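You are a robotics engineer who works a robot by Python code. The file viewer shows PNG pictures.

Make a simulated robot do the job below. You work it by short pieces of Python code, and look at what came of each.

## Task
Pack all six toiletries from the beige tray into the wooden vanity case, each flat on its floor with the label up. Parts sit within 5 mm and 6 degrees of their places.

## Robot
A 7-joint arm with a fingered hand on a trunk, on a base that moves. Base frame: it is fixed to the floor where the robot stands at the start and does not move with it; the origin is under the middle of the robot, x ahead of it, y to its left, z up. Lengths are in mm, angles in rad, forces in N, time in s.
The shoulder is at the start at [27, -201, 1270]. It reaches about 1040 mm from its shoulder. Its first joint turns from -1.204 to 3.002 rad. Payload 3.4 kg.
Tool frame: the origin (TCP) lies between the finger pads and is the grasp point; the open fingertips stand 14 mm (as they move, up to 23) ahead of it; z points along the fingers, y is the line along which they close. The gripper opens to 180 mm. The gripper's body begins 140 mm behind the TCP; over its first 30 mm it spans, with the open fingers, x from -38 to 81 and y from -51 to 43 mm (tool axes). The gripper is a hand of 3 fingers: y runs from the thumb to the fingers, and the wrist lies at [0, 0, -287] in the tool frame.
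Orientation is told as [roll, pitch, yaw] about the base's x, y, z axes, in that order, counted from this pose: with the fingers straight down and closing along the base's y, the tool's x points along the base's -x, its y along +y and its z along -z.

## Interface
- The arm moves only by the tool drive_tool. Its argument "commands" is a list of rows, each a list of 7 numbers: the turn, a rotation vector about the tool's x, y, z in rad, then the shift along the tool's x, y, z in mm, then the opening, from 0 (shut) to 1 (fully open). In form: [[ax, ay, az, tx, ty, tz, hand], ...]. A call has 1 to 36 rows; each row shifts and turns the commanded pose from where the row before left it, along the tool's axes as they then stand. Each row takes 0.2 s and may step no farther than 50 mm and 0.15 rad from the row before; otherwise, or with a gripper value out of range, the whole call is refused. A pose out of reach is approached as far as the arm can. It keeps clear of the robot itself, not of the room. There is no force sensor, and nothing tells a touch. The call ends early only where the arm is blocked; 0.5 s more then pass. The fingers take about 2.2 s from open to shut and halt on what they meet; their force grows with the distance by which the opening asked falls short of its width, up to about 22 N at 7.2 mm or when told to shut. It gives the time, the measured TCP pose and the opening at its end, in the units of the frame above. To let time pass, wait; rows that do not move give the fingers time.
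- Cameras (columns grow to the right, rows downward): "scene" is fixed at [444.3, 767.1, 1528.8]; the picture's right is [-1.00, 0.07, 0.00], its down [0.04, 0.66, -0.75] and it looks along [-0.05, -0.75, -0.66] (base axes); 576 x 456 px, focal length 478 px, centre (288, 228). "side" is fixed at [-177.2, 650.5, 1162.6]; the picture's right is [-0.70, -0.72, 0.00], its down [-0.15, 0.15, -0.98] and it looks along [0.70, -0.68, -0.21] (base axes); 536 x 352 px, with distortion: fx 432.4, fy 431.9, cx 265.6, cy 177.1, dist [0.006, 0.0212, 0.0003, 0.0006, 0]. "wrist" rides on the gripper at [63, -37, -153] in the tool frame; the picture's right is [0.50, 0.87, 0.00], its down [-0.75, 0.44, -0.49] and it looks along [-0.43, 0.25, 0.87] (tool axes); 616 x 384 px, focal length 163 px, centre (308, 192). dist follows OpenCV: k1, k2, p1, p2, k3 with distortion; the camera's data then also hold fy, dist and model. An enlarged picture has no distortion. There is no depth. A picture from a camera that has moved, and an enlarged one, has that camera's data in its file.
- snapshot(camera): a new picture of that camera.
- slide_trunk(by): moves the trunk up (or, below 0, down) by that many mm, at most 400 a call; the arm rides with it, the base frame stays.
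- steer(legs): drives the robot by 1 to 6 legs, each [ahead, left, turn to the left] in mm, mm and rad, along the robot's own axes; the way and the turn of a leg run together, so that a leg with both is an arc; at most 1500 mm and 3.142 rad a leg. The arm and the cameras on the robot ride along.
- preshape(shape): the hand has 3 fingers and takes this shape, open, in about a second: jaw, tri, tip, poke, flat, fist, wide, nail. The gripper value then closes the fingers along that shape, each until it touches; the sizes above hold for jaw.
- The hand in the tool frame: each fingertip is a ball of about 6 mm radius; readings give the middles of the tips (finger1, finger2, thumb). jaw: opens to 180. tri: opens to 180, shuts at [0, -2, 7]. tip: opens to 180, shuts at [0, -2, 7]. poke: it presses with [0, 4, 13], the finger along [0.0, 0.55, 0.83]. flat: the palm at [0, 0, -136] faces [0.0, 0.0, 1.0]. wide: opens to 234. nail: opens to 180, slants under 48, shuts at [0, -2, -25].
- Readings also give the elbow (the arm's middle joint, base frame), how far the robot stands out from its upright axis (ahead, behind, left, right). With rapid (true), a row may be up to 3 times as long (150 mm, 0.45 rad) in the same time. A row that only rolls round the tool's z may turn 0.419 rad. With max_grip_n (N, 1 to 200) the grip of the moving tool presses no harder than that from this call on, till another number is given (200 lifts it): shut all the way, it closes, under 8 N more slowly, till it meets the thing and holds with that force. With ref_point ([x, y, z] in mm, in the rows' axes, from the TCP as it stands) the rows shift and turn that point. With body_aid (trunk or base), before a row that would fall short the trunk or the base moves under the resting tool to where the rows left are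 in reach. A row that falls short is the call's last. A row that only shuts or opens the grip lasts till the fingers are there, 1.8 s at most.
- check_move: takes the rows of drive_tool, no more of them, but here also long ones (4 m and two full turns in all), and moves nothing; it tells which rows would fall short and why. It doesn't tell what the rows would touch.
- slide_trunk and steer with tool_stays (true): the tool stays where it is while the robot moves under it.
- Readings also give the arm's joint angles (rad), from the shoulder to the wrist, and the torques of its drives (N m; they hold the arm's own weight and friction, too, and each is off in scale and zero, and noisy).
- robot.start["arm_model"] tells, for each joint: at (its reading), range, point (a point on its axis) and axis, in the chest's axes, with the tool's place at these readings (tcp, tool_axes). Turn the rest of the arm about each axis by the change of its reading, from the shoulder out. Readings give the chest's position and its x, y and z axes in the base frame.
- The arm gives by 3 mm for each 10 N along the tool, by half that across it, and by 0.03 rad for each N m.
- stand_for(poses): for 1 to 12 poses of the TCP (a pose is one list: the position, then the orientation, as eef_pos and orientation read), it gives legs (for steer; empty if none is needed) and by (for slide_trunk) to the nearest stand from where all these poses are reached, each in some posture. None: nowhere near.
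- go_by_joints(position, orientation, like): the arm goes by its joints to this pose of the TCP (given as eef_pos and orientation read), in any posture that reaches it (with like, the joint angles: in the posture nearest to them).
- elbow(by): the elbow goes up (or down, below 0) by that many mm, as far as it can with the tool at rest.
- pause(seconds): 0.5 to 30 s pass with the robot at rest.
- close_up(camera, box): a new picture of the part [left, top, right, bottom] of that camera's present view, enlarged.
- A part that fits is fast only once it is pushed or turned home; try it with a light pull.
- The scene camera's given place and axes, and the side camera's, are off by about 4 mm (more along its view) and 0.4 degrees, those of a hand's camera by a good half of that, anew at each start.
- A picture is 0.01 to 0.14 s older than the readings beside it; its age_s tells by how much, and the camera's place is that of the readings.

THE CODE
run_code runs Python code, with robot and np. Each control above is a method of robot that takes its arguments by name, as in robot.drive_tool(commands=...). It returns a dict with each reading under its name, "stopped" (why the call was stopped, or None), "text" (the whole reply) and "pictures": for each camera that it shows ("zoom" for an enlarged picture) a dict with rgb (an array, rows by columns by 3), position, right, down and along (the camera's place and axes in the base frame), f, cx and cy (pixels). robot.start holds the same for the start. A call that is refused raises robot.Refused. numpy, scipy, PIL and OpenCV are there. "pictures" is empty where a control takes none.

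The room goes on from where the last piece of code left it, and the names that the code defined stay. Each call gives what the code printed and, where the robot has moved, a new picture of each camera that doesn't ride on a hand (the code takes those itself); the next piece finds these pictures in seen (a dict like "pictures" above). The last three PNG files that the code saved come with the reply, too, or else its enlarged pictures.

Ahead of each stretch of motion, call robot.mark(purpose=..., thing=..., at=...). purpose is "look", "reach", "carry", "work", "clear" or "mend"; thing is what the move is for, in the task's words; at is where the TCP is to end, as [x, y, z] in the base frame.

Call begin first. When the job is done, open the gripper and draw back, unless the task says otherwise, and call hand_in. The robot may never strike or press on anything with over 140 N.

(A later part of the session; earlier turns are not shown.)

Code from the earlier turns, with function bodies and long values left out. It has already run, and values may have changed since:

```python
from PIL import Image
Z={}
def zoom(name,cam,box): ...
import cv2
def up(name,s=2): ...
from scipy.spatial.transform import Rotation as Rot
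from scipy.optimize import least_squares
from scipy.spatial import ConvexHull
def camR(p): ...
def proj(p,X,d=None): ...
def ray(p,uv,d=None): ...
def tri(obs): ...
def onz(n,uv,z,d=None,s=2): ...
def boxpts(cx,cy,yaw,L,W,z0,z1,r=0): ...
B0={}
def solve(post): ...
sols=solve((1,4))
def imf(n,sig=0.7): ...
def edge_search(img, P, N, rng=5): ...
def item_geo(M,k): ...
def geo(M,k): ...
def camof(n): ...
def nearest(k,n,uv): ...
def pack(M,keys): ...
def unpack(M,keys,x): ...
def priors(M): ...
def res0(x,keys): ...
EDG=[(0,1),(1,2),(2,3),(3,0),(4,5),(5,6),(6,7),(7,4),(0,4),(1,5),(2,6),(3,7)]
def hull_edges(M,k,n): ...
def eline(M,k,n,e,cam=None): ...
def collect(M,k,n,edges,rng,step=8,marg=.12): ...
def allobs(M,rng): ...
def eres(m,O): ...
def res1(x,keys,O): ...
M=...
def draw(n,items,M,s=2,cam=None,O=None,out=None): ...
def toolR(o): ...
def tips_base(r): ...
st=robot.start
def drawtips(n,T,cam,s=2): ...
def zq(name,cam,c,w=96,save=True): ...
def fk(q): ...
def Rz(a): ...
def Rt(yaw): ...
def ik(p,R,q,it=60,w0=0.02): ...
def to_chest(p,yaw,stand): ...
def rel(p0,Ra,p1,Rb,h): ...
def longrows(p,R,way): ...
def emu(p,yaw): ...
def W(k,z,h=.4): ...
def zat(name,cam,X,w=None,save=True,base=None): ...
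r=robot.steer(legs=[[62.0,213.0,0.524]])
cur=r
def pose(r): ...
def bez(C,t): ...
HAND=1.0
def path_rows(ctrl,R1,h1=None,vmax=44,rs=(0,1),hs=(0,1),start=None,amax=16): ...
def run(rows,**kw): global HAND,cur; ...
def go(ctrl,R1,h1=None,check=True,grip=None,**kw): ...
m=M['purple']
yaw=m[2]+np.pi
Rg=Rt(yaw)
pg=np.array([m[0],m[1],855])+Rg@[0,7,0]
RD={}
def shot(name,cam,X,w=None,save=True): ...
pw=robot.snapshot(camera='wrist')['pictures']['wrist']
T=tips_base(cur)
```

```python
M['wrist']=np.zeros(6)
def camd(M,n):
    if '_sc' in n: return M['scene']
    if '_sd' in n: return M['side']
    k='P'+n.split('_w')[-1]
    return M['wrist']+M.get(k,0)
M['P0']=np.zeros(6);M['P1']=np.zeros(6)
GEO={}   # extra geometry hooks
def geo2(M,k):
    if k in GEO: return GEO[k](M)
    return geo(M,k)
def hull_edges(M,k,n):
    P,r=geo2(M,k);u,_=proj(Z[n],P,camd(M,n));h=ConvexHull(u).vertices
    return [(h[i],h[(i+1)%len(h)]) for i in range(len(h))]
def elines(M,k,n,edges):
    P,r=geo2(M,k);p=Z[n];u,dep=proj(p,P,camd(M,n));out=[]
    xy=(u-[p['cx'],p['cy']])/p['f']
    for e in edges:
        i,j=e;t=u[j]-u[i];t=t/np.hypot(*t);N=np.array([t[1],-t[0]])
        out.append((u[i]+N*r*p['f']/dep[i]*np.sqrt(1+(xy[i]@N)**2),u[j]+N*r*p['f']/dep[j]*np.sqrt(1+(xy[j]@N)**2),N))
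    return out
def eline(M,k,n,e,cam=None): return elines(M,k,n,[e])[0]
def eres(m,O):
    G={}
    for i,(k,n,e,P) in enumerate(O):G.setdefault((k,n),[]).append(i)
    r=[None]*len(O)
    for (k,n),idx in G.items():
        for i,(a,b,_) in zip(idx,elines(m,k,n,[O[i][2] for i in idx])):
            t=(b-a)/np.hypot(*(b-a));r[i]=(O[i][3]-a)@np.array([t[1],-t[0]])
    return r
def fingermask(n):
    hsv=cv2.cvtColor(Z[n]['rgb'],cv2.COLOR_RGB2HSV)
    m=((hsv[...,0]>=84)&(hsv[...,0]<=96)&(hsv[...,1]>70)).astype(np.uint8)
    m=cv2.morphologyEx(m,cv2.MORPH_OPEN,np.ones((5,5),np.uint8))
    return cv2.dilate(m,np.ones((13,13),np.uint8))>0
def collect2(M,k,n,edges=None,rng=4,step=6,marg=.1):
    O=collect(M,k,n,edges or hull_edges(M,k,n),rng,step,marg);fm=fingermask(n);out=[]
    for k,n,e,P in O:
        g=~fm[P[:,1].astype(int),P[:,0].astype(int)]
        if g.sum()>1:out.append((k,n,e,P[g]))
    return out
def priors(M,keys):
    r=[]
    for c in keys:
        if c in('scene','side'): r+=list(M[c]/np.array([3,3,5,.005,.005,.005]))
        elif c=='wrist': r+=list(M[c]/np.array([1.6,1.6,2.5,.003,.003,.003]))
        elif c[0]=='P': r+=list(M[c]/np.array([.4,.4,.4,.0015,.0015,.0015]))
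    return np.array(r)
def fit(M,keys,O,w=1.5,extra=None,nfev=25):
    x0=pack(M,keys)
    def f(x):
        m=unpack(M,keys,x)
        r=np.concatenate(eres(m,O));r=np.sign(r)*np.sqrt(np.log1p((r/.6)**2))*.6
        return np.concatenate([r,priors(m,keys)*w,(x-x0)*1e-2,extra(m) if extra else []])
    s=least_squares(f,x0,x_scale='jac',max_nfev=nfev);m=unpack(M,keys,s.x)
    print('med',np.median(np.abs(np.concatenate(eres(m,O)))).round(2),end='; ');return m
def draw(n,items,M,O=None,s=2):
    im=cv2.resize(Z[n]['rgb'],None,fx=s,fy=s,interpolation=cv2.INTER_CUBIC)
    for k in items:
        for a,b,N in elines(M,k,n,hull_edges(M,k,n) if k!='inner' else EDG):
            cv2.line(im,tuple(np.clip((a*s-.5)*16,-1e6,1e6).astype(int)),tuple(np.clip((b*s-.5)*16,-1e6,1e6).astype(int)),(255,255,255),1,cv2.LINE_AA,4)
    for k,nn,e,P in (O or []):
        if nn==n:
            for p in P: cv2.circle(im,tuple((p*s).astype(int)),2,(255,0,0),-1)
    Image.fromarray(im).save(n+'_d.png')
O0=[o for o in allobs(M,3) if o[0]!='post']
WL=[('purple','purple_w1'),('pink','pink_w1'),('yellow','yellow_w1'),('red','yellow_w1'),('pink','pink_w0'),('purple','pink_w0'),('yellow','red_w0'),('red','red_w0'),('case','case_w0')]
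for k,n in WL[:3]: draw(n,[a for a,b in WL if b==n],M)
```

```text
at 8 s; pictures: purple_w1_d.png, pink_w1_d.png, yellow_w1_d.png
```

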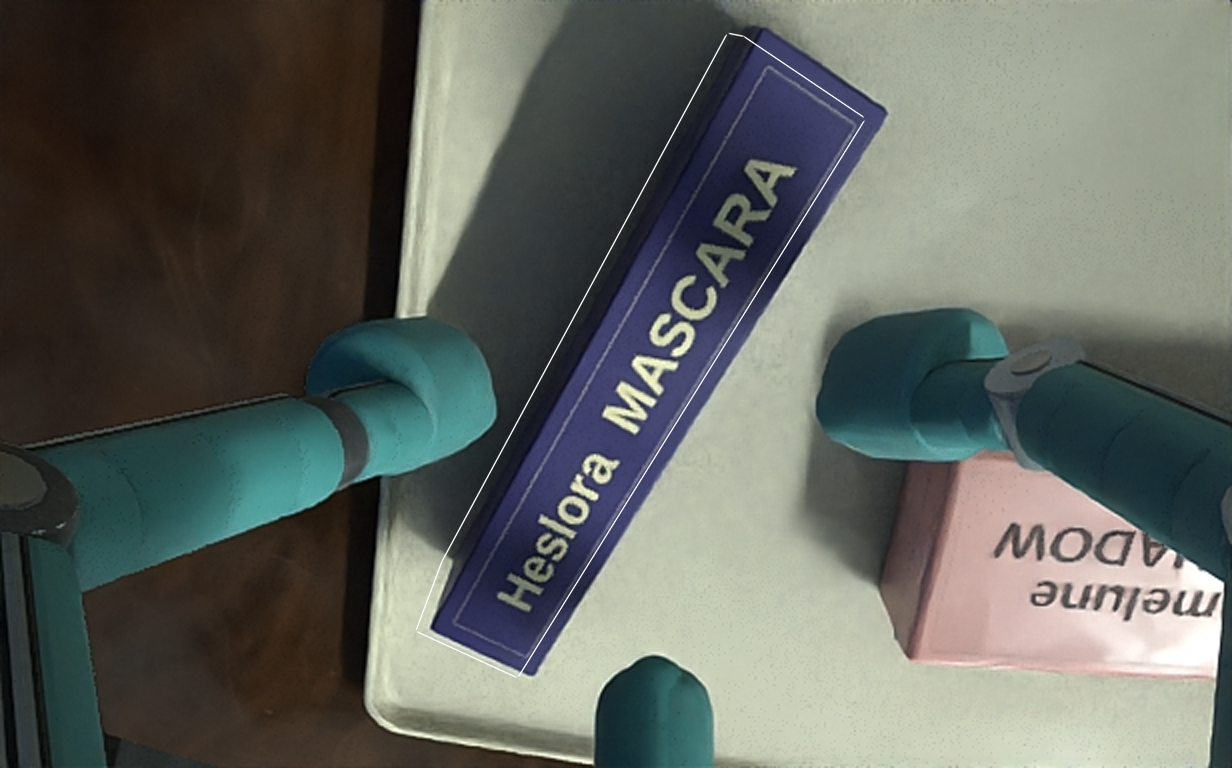

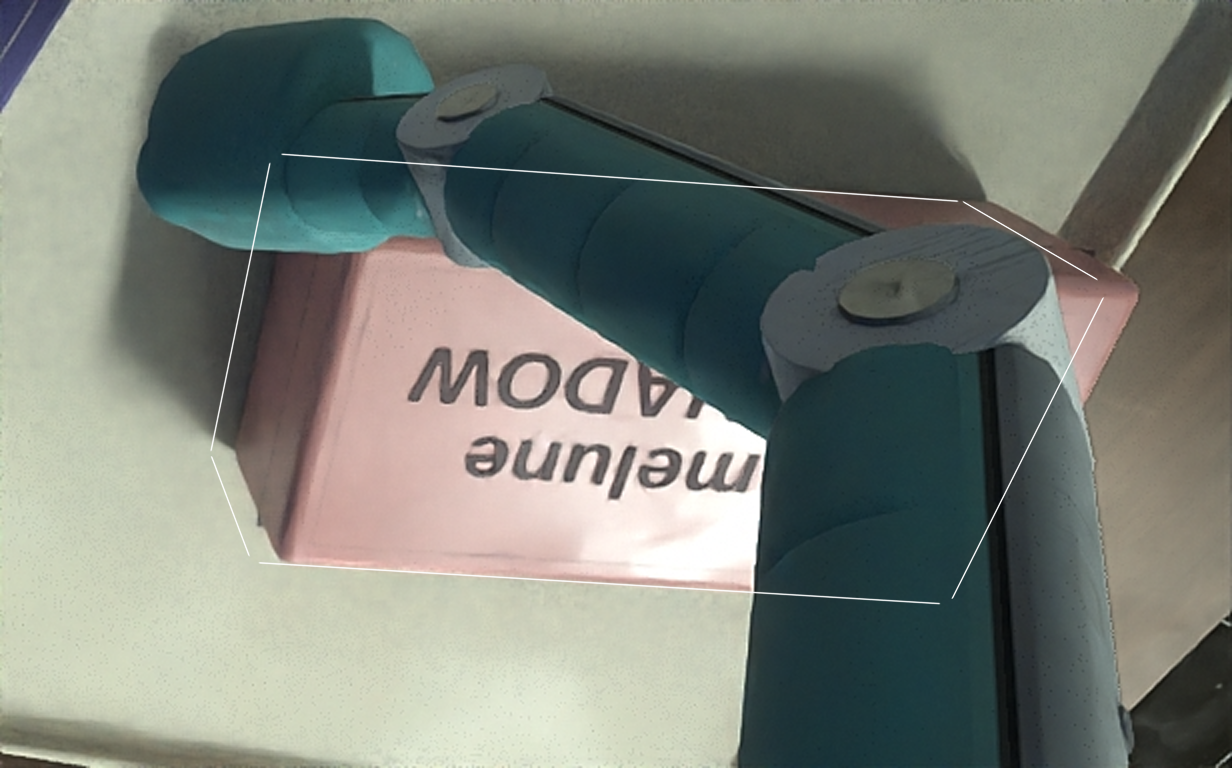

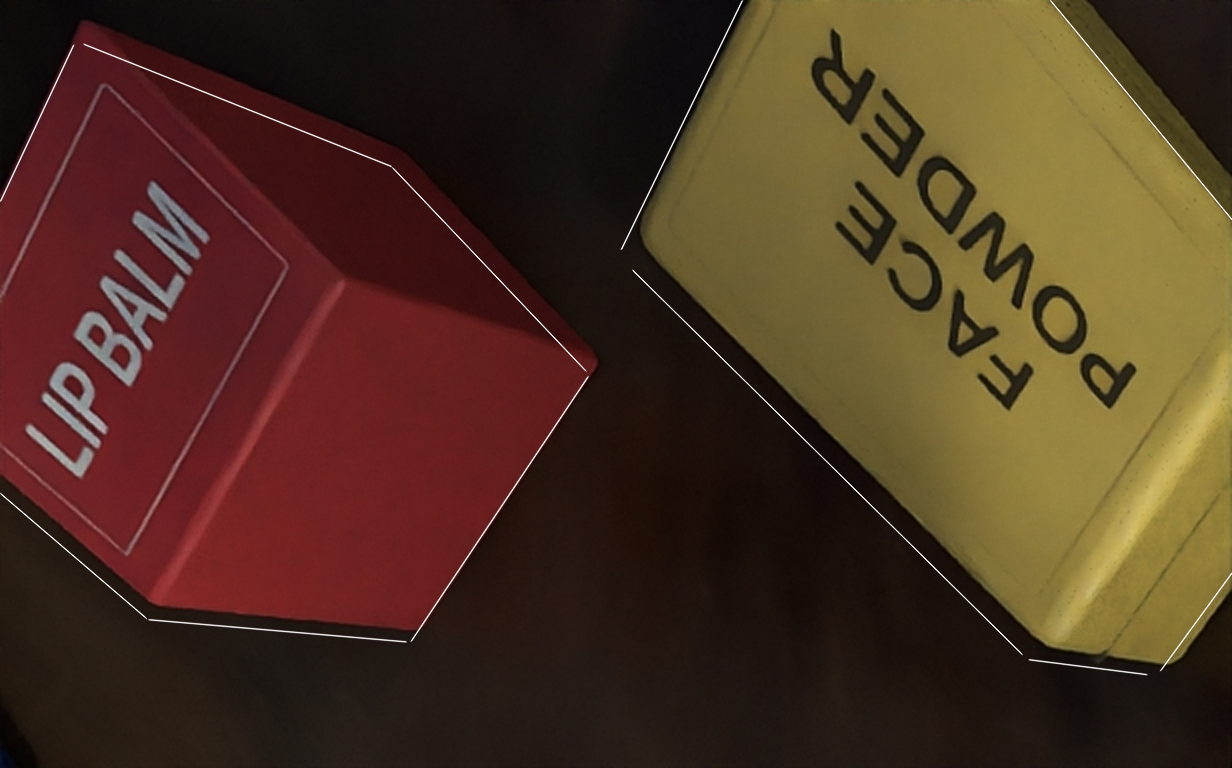

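```python
def clickres(m,cl):
    r=[]
    for k,n,i,uv in cl:
        P,_=geo2(m,k);u,_=proj(Z[n],P[i],camd(m,n));r+=list((u[0]-uv))
    return np.array(r)
def mkclicks(M,CL):
    out=[]
    for (k,n),l in CL.items():
        P,_=geo2(M,k);u,_=proj(Z[n],P,camd(M,n))
        for uv in l: out.append((k,n,int(np.argmin(np.linalg.norm(u-np.array(uv)/2,axis=1))),np.array(uv)/2))
    return out
cl=mkclicks(M,{('purple','purple_w1'):[(886,111),(533,675),(431,629)],('red','yellow_w1'):[(83,20),(398,150),(597,362),(418,630),(152,603)],
('purple','pink_w0'):[(403,383),(340,487),(683,665),(728,563)],('red','red_w0'):[(623,387),(706,467),(633,552),(547,471)],('case','case_w0'):[(186,418)]})
M['wrist']=least_squares(lambda x:np.r_[clickres({**M,'wrist':x[:6],'P0':x[6:]},cl),x/np.array([3,3,3,.01,.01,.01]*2)],np.zeros(12)).x
M['P0']=M['wrist'][6:];M['wrist']=M['wrist'][:6];print(M['wrist'],M['P0'])
def wobs(M,rng):
    O=[]
    for k,n in WL:
        if n=='pink_w1':continue
        O+=collect2(M,k,n,None,rng)
    O+=collect2(M,'inner','case_w0',[(1,2),(2,3),(4,5)],min(rng,3),marg=.15)
    return O
KEYS=list(B0)+['case','z','r','scene','side','wrist','P0','P1']
ex=lambda m:(m['r']-[2.5,.5])*[1,20]
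OW=wobs(M,4)
for it in range(2):
    M=fit(M,KEYS,O0+OW,extra=ex,nfev=15);OW=wobs(M,3)
print()
for k in KEYS:print(k,M[k],np.degrees(M[k][3:]) if k in('scene','side','wrist','P0','P1') else '')
draw('purple_w1',['purple'],M,OW);draw('case_w0',['case','inner'],M,OW);drawtips('h_sd1',T,M['side'])
```

```text
[-3.13  0.22  3.03 -0.    0.    0.  ] [ 4.61 -0.23 -5.11 -0.   -0.01 -0.  ]
med 0.21; med 0.22; 
red [774.41 270.53  -2.12  54.23  26.49  33.31] 
purple [537.47 292.9   -1.7  137.65  26.19  33.74] 
green [584.57 -24.78   2.43  81.66  54.06  32.4 ] 
blue [785.89  61.18  -1.43 164.48  26.12  32.49] 
yellow [682.79 225.11   2.68  53.66  54.08  32.98] 
pink [411.72 283.13  -2.82 109.42  53.96  33.53] 
case [ 446.89 -183.3     1.53  244.04  132.69   27.89    9.88   10.04] 
z [780.44 784.36] 
r [1.67 0.5 ] 
scene [-2.93 -1.65  8.78  0.    0.   -0.  ] [ 0.15  0.05 -0.2 ]
side [ 1.33 -2.78  4.39  0.   -0.   -0.  ] [ 0.   -0.02 -0.24]
wrist [-1.3  -0.86  0.02 -0.   -0.   -0.  ] [-0.06 -0.05 -0.03]
P0 [ 0.05 -0.13 -0.05 -0.   -0.   -0.  ] [-0.04 -0.08 -0.01]
P1 [-0.13  0.08  0.05  0.    0.    0.  ] [0.03 0.06 0.  ]
h_sd1 [[740.52 374.96]
 [362.89 470.89]
 [439.51 321.51]] [5.75 6.05 5.58]
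at 8 s; pictures: purple_w1_d.png, case_w0_d.png, h_sd1_d.png
```

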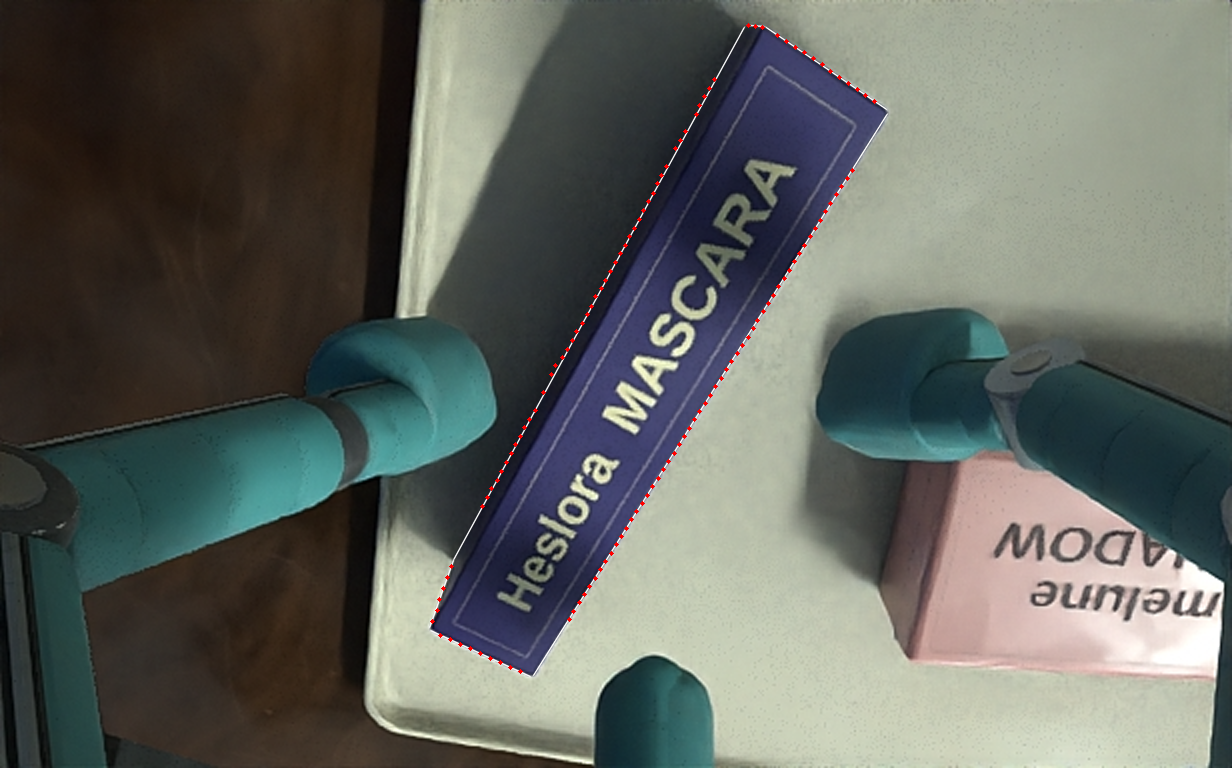

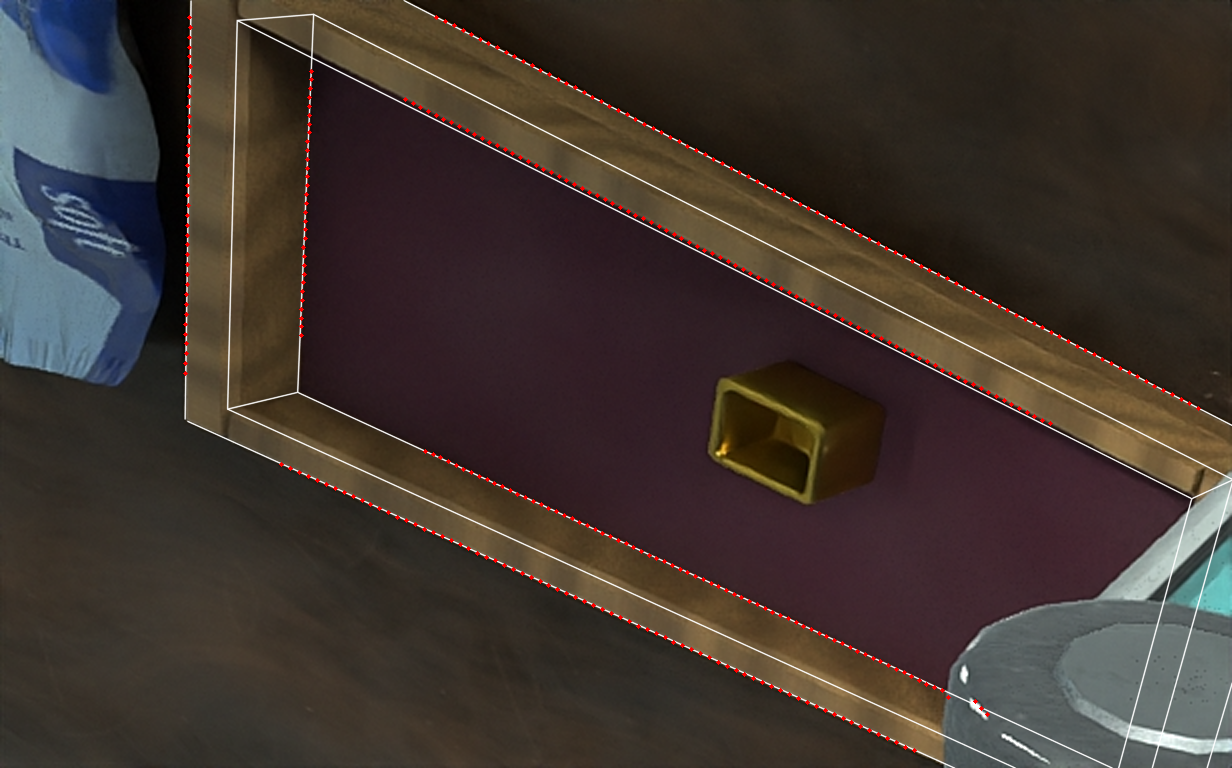

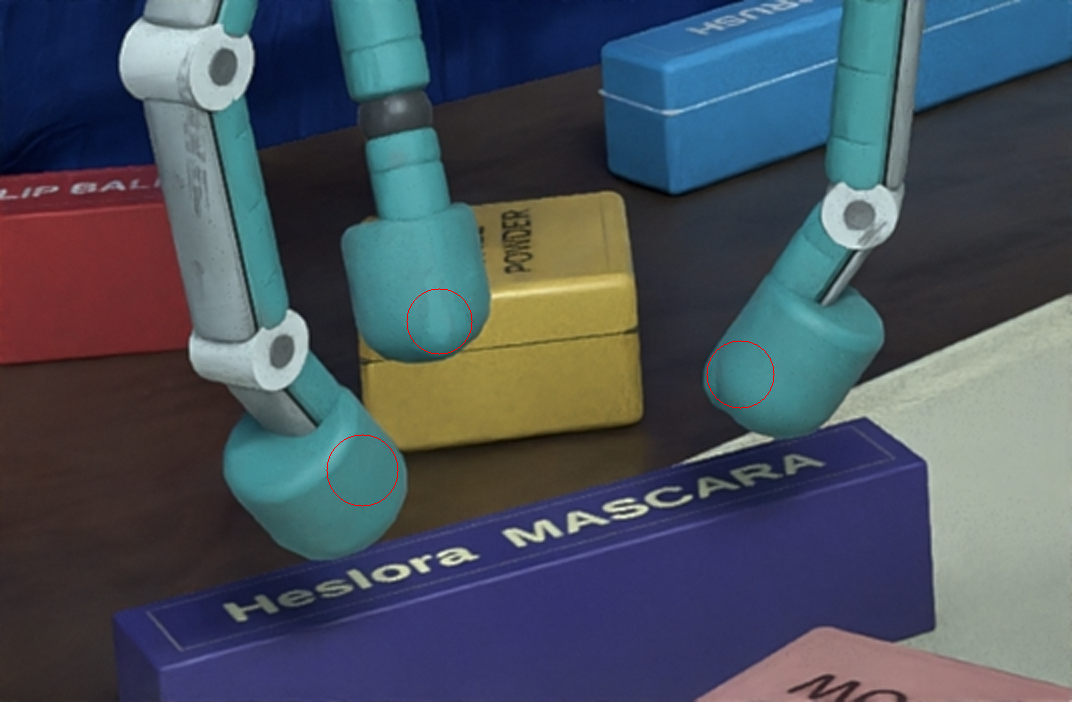

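```python
m=M['purple'];Rg=Rt(m[2]+np.pi)
pg=np.array([m[0],m[1],M['z'][1]+m[5]-6+7])+Rg@[0,7,0];print(pg)
robot.mark(purpose='reach',thing='mascara',at=pg.round(1).tolist())
go([pg+[0,0,20],pg],Rg,0.32,amax=10);
run([[0,0,0,0,0,0,0.18],[0,0,0,0,0,0,0.18]],max_grip_n=12)
shot('purple_w2','wrist',[538,293,810],220);shot('purple_sd2','side',[535,293,810],100);shot('purple_sc2','scene',[535,293,810],120);
```

```text
[530.52 293.78 819.1 ]
t 8.9 stopped None pos [531.1, 294.1, 819.2] ori [ 0.    0.11 82.74] gap 58.5 
 tips [[31.0, 16.9, 7.5], [-31.2, 16.9, 7.5], [0.3, -35.1, 6.9]] 
 q [1.73, 0.773, -2.194, 1.695, -1.538, 1.038, 1.532] elbow [505.5, -13.0, 1290.3]
t 10.5 stopped None pos [530.9, 293.9, 819.1] ori [ 0.    0.06 82.74] gap 33.0 
 tips [[11.4, 10.0, 5.7], [-10.9, 10.5, 5.4], [0.2, -24.7, 6.8]] 
 q [1.728, 0.773, -2.194, 1.695, -1.539, 1.038, 1.532] elbow [505.5, -13.0, 1290.3]
at 11 s; pictures: scene, side, purple_w2_u.png, purple_sd2_u.png, purple_sc2_u.png
```

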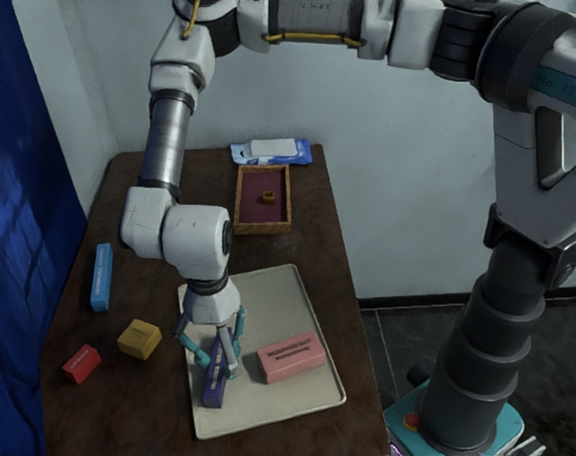

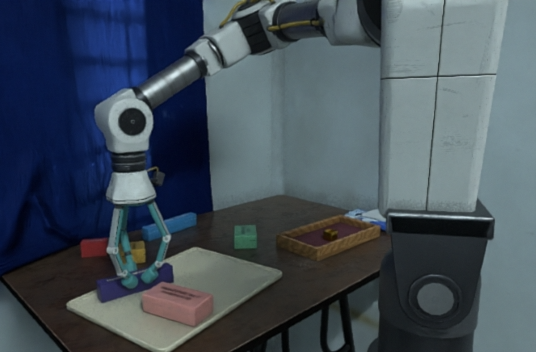

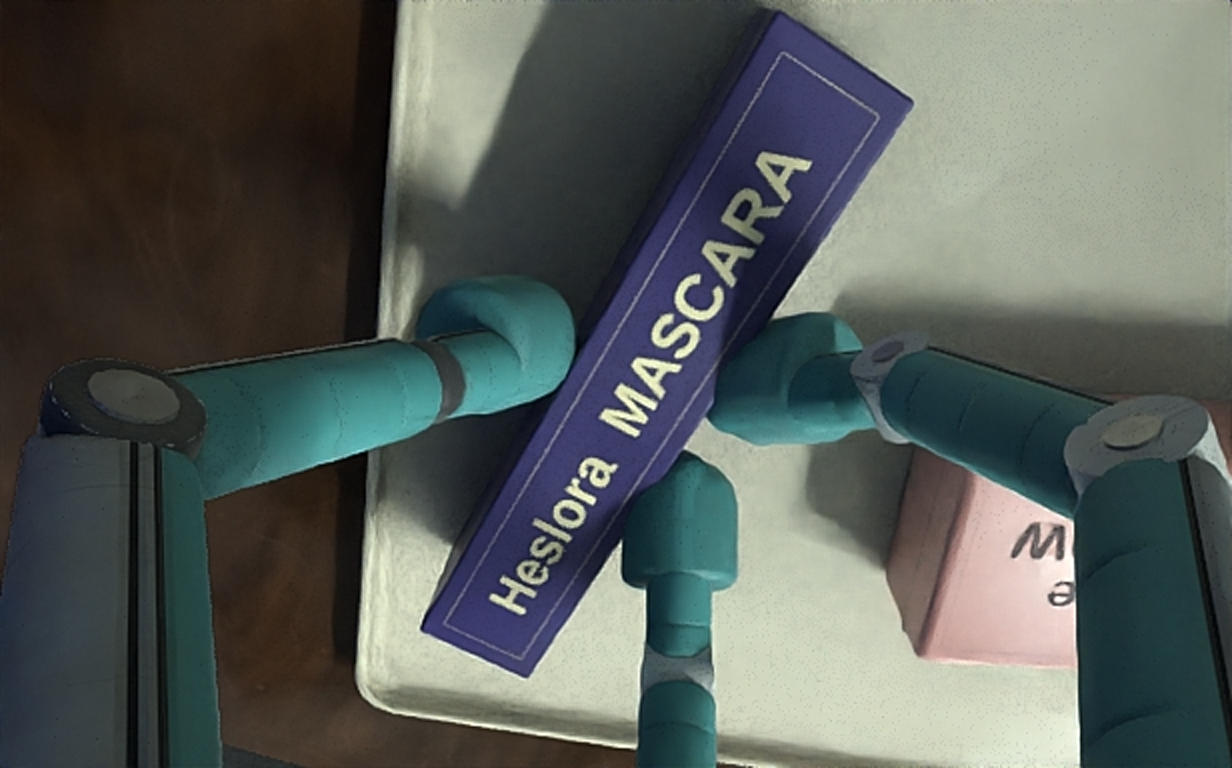

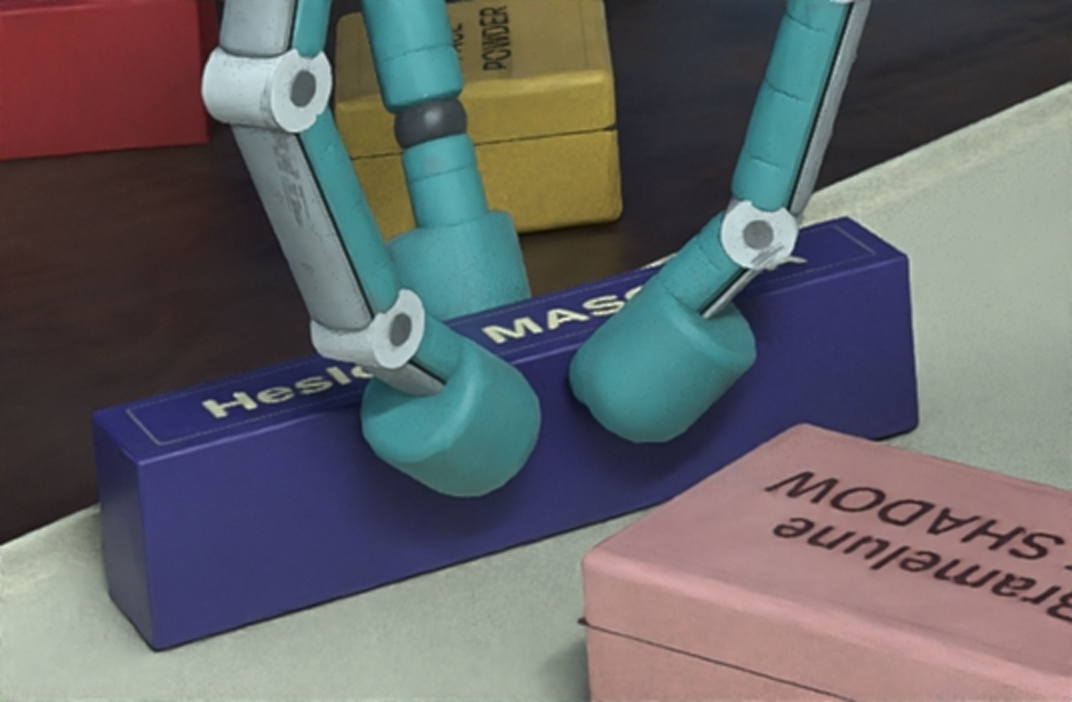

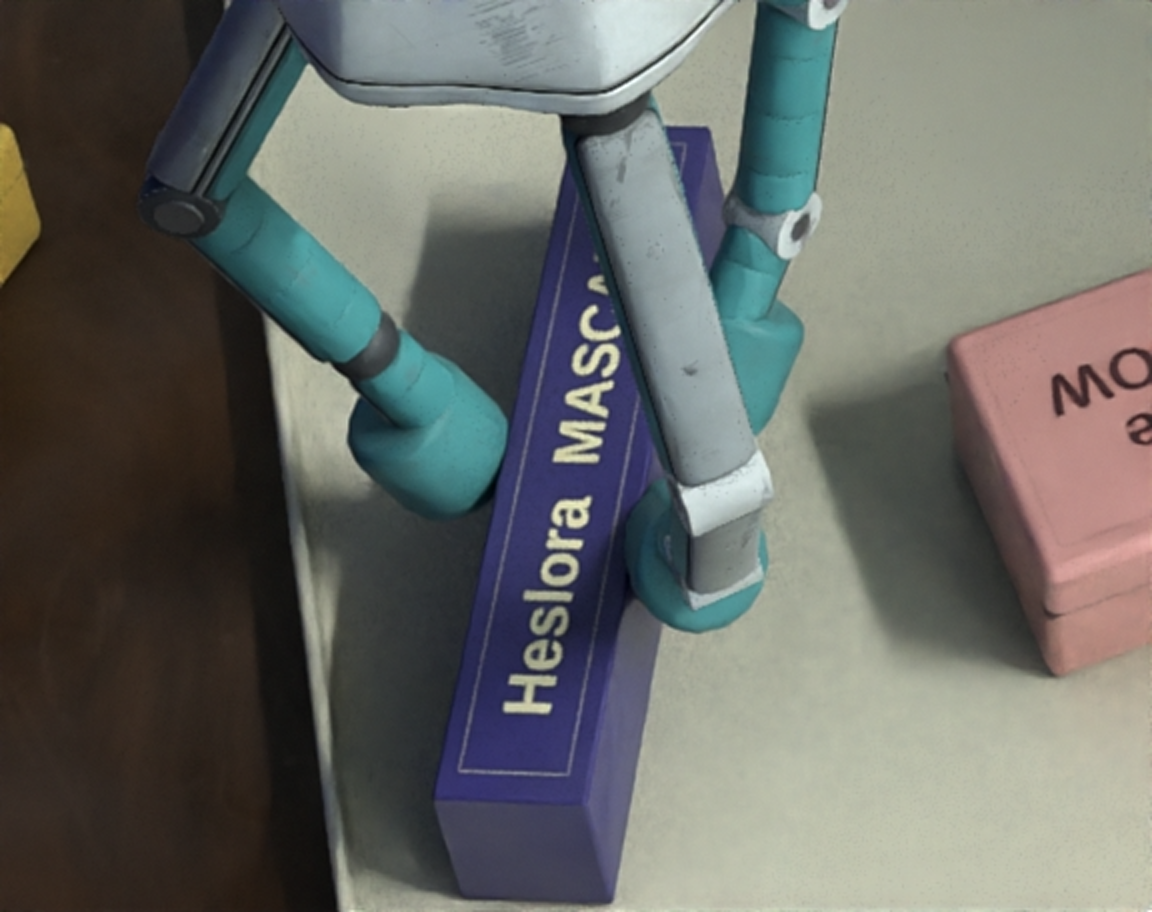

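```python
def localbox(k):
    m=M[k];r=M['r'][1] if k in('red','purple') else M['r'][0]
    return boxpts(0,0,0,m[3],m[4],-m[5]/2,m[5]/2,r),r
def mkfree(name,k):
    L,r=localbox(k)
    GEO[name]=lambda m,L=L,r=r,name=name:(L@(Rot.from_euler('xyz',m[name][3:6]).as_matrix()).T+m[name][:3],r)
HUE={'purple':(112,135),'red':(170,186),'pink':(165,190),'green':(66,84),'blue':(97,108),'yellow':(19,30)}
def colok(k,n,O):
    hsv=cv2.cvtColor(cv2.GaussianBlur(Z[n]['rgb'],(0,0),1),cv2.COLOR_RGB2HSV).astype(int);lo,hi=HUE[k];out=[]
    for kk,n,e,P in O:
        a,b,N=eline(M,kk,n,e);Q=(P-3*N).astype(int);h=hsv[Q[:,1],Q[:,0]]
        g=((h[:,0]-lo)%180<=hi-lo)&(h[:,1]>35)
        if g.sum()>1: out.append((kk,n,e,P[g]))
    return out
def fitfree(name,k,views,rngs=(10,6,3,3),more=[],Omore=None,extra=None):
    global M
    for rng in rngs:
        O=[]
        for n in views: O+=colok(k,n,collect2(M,name,n,None,rng))
        M=fit(M,[name]+more,O+(Omore(rng) if Omore else []),nfev=15,extra=extra)
    print('\n',name,M[name][:3],np.degrees(M[name][3:]));return O
def inhand(name,r):
    p,R=pose(r);Ri=Rot.from_euler('xyz',M[name][3:]).as_matrix()
    return R.T@(M[name][:3]-p),R.T@Ri
m=M['purple'];M['H']=np.array([m[0],m[1],M['z'][1]+m[5]/2,0,0,m[2]+np.pi]);mkfree('H','purple');M['P2']=np.zeros(6)
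print(M['H'][:3],np.degrees(M['H'][3:]))
O=fitfree('H','purple',['purple_w2','purple_sd2','purple_sc2'],more=['P2']);print(M['P2'])
IH=inhand('H',cur);print(IH)
for n in['purple_w2','purple_sd2','purple_sc2']:draw(n,['H'],M,O)
```

```text
[537.47 292.9  801.23] [ 0.    0.   82.82]
med 0.41; med 0.4; med 0.37; med 0.37; 
 H [536.02 293.1  801.32] [ 1.78 -0.04 82.73]
[ 0.21  0.05 -0.36 -0.   -0.    0.  ]
(array([ 0.13, -5.18, 17.78]), array([[-1.  , -0.  ,  0.  ],
       [-0.  ,  1.  , -0.03],
       [-0.  , -0.03, -1.  ]]))
at 11 s; pictures: purple_w2_d.png, purple_sd2_d.png, purple_sc2_d.png
```

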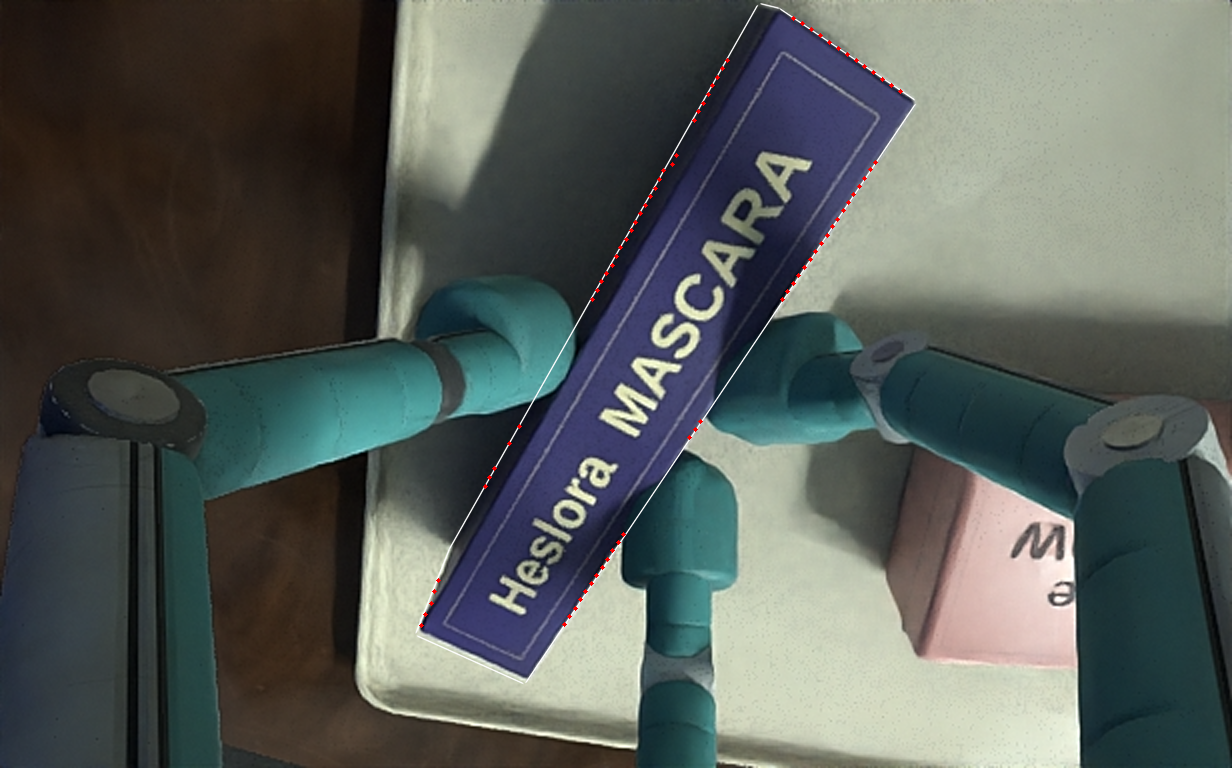

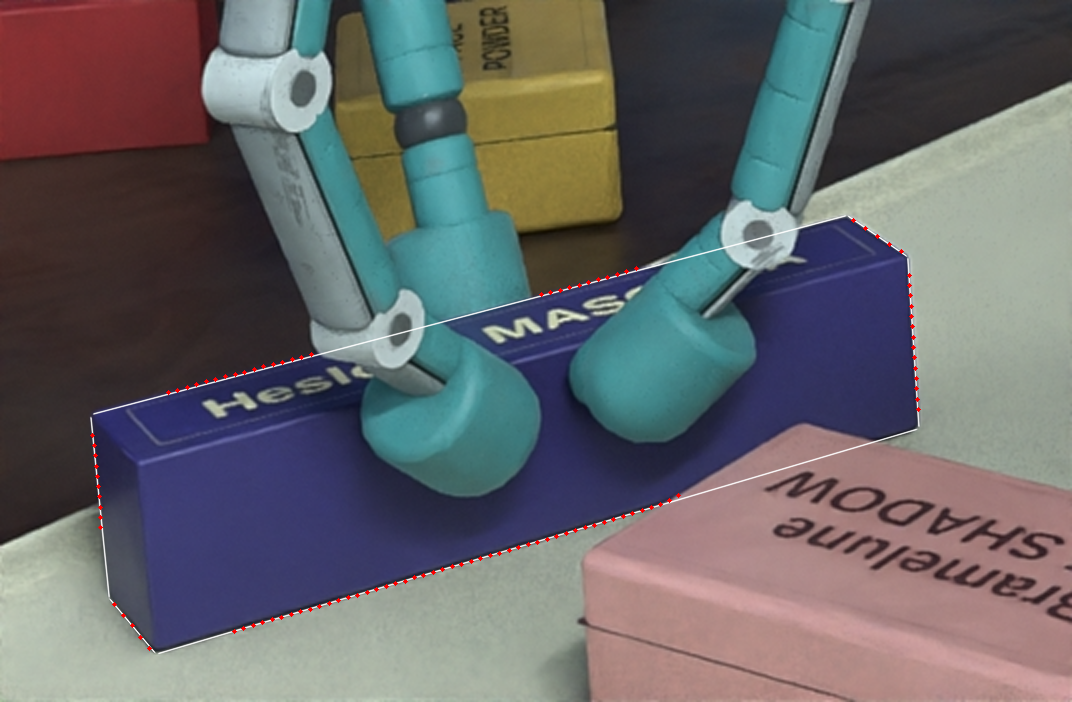

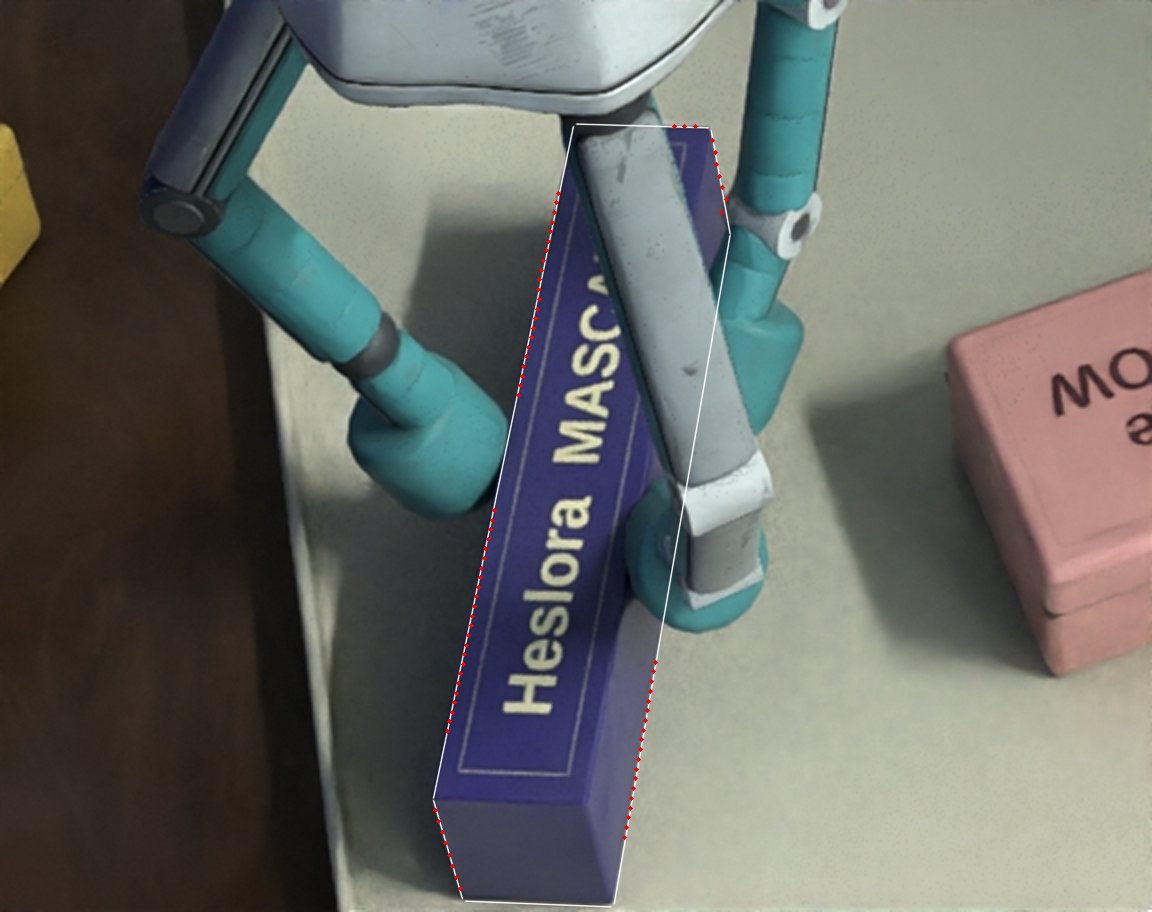

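```python
def slot(k,du=0,dv=0):
    i,j,a,b=sols[0][1][k];c=M['case'];u=(j+b/2-4)*28+du;v=(i+a/2-2)*28+dv
    return np.array([c[0]+u*np.cos(c[2])+v*np.sin(c[2]),c[1]+u*np.sin(c[2])-v*np.cos(c[2]),M['z'][0]+c[7]+M[k][5]/2])
def tool_for(pi,yaw,IH):
    R=Rz(yaw)@IH[1].T;return pi-R@IH[0],R
pt,Rp=tool_for(slot('purple'),M['case'][2],IH);print(pt)
robot.mark(purpose='carry',thing='mascara',at=pt.round(1).tolist())
p,_=pose(cur)
go([p+[0,0,130],pt+[0,0,150],pt+[0,0,33]],Rt(M['case'][2]),None,vmax=40,amax=12,rs=(.15,.85));
def views(k,tag,X,ww=230,ws=110,wd=110):
    M['P'+tag]=np.zeros(6)
    return [n for n,p in [(f'{k}_w{tag}',shot(f'{k}_w{tag}','wrist',X,ww)),(f'{k}_sc{tag}',shot(f'{k}_sc{tag}','scene',X,ws)),(f'{k}_sd{tag}',shot(f'{k}_sd{tag}','side',X,wd))]]
V=views('purple','3',slot('purple')+[10,0,20],280)
```

```text
[ 397.44 -223.09  824.96]
t 15.9 stopped None pos [399.3, -223.3, 857.0] ori [ 0.23  0.   87.49] gap 31.9 
 tips [[16.7, 12.6, 6.2], [-16.6, 12.1, 6.9], [0.2, -22.9, 7.7]] 
 q [1.854, 2.391, -1.953, 1.984, -1.831, 1.466, 0.211] elbow [55.4, -310.9, 1194.8]
at 16 s; pictures: scene, side, purple_w3_u.png, purple_sc3_u.png, purple_sd3_u.png
```

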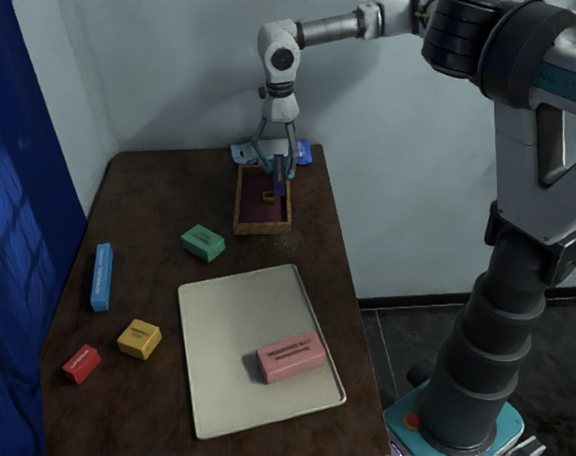

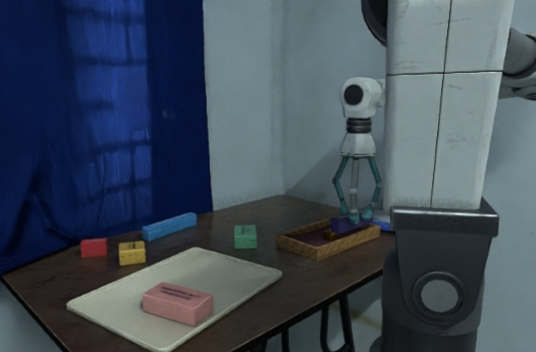

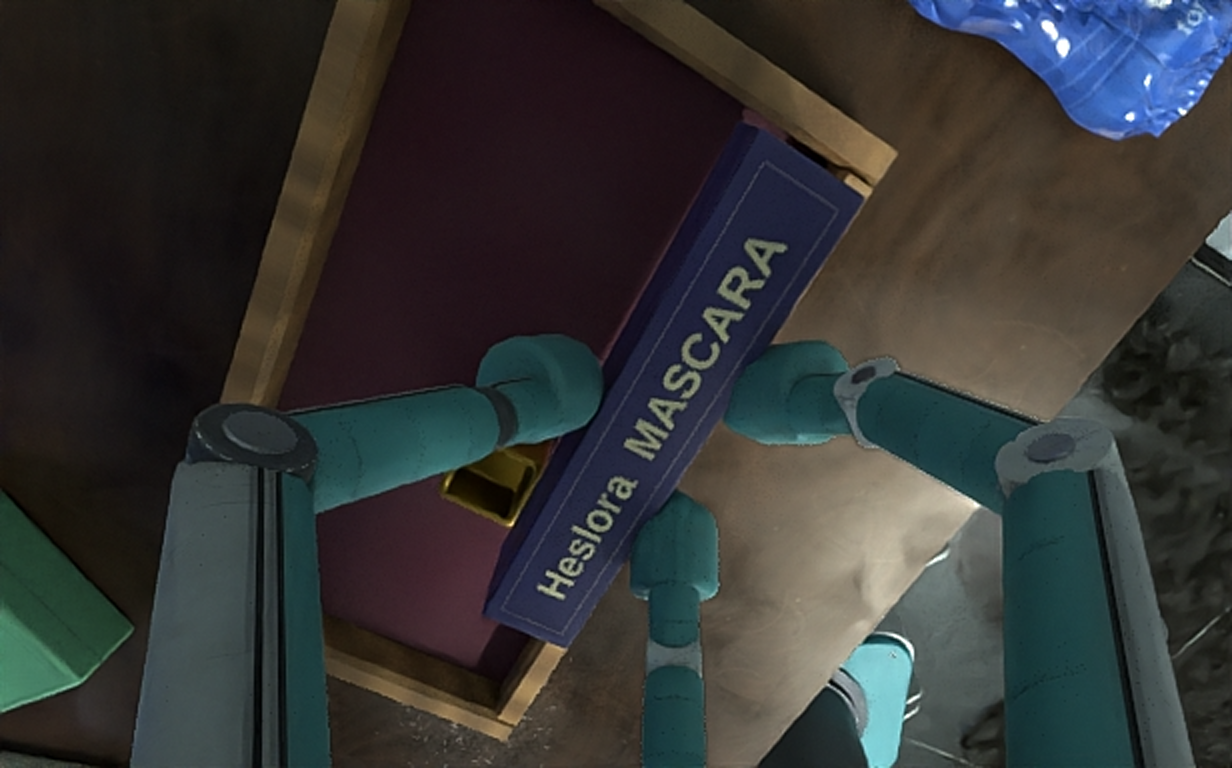

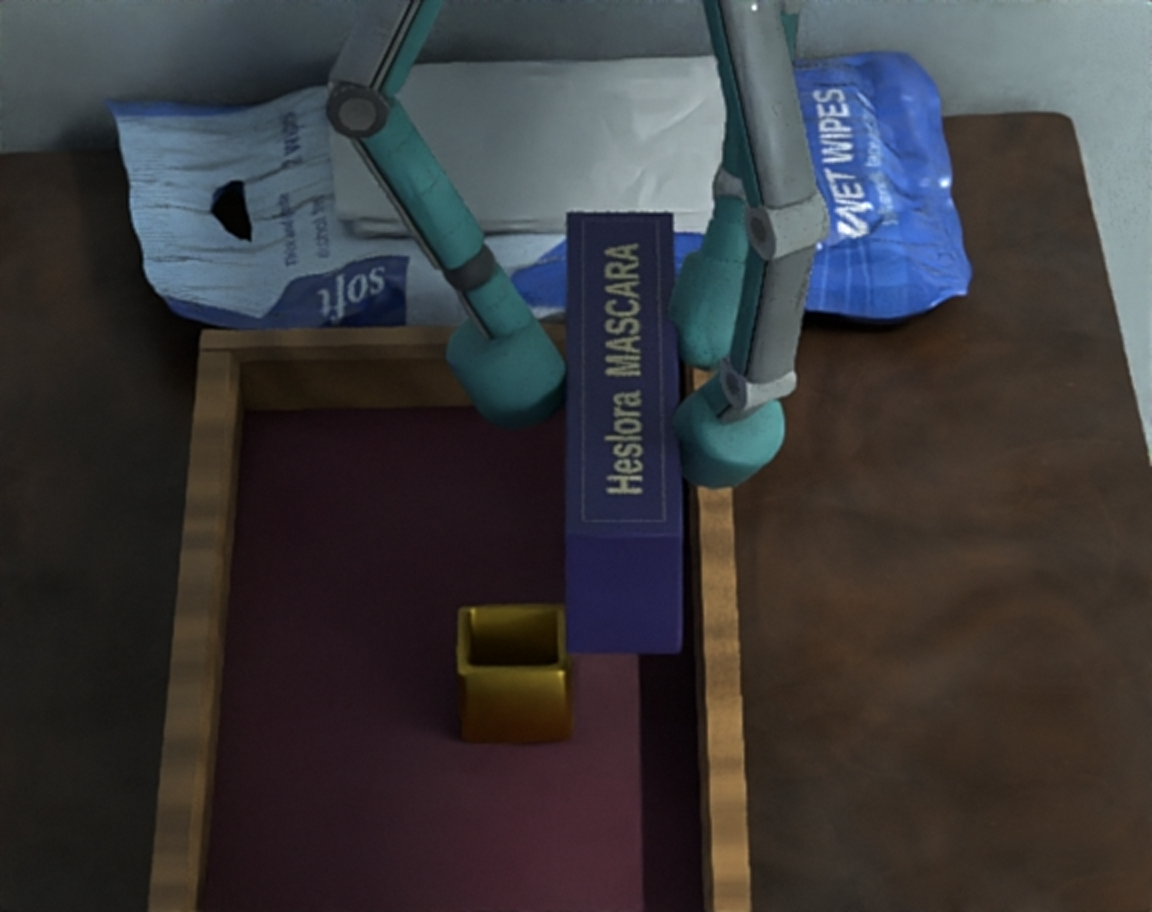

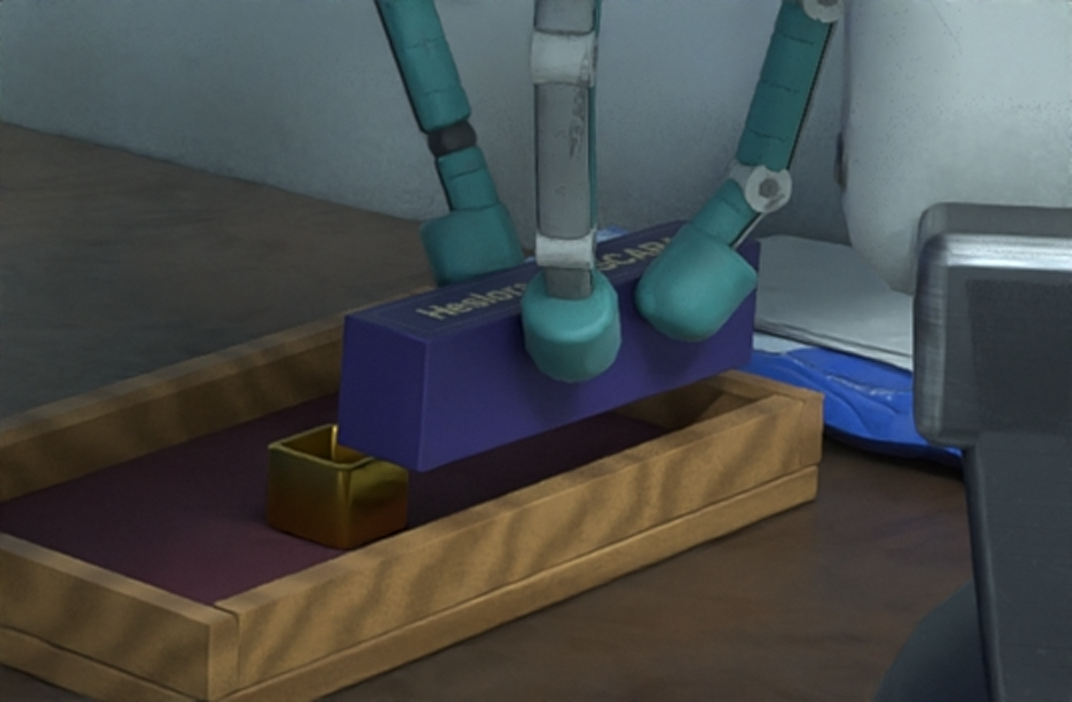

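```python
def postgeo(m):
    q=m['post'];c=m['case'];z=m['z'][0];return boxpts(q[0],q[1],c[2],q[2],q[2],z+c[7]-3,z+q[3],1.5),1.5
GEO['post']=postgeo
def occl(n,names,dil=5):
    m=np.zeros(Z[n]['rgb'].shape[:2],np.uint8)
    for k in names:
        P,r=geo2(M,k);u,_=proj(Z[n],P,camd(M,n));cv2.fillConvexPoly(m,np.clip(u[ConvexHull(u).vertices],-1e4,1e4).astype(np.int32),1)
    return cv2.dilate(m,np.ones((2*dil+1,2*dil+1),np.uint8))>0
def dropmask(O,mask):
    out=[]
    for k,n,e,P in O:
        g=~mask[P[:,1].astype(int),P[:,0].astype(int)]
        if g.sum()>2:out.append((k,n,e,P[g]))
    return out
def woodok(n,O,sign):
    hsv=cv2.cvtColor(cv2.GaussianBlur(Z[n]['rgb'],(0,0),1),cv2.COLOR_RGB2HSV).astype(int);out=[]
    for k,n,e,P in O:
        a,b,N=eline(M,k,n,e);g=np.zeros(len(P),bool)
        for sg in sign:
            Q=(P+sg*3*N).astype(int);h=hsv[Q[:,1],Q[:,0]];gg=(h[:,0]>=10)&(h[:,0]<=25)&(h[:,1]>60)
            if k=='inner':
                Q=(P-sg*3*N).astype(int);h=hsv[Q[:,1],Q[:,0]];gg&=(h[:,0]>145)|(h[:,0]<5)
            g|=gg
        if g.sum()>2:out.append((k,n,e,P[g]))
    return out
def inner_edges(n):
    P,_=geo2(M,'inner');c=np.array(Z[n]['position']);cen=P.mean(0);E=[]
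    for i in range(4):
        j=(i+1)%4;nrm=cen-(P[i]+P[j])/2;nrm[2]=0
        E.append((i,j) if (c-P[i])@nrm>0 else (i+4,j+4))
    return E
def caseobs(n,rng,occ):
    mk=occl(n,occ) if occ else np.zeros(Z[n]['rgb'].shape[:2],bool)
    O=woodok(n,collect2(M,'case',n,None,rng,marg=.04),[-1])+woodok(n,collect2(M,'inner',n,inner_edges(n),rng,marg=.04),[1,-1])
    return dropmask(O,mk)
p,R=pose(cur);M['H']=np.r_[p+R@IH[0],Rot.from_matrix(R@IH[1]).as_euler('xyz')]
O=fitfree('H','purple',V,more=['P3'],Omore=lambda rng:caseobs(V[0],min(rng,6),['H']))
print(M['P3'],np.degrees(M['P3'][3:]));O+=caseobs(V[0],3,['H'])
for n in V:draw(n,['H','case','inner'],M,O)
print(inhand('H',cur))
```

```text
med 0.27; med 0.28; med 0.3; med 0.3; 
 H [ 405.64 -220.96  834.89] [-1.01 -1.24 87.53]
[-0.8   1.37  1.07  0.    0.    0.  ] [0.22 0.11 0.02]
(array([-2.62, -6.32, 22.09]), array([[-1.  ,  0.  ,  0.02],
       [ 0.  ,  1.  ,  0.02],
       [-0.02,  0.02, -1.  ]]))
at 16 s; pictures: purple_w3_d.png, purple_sc3_d.png, purple_sd3_d.png
```

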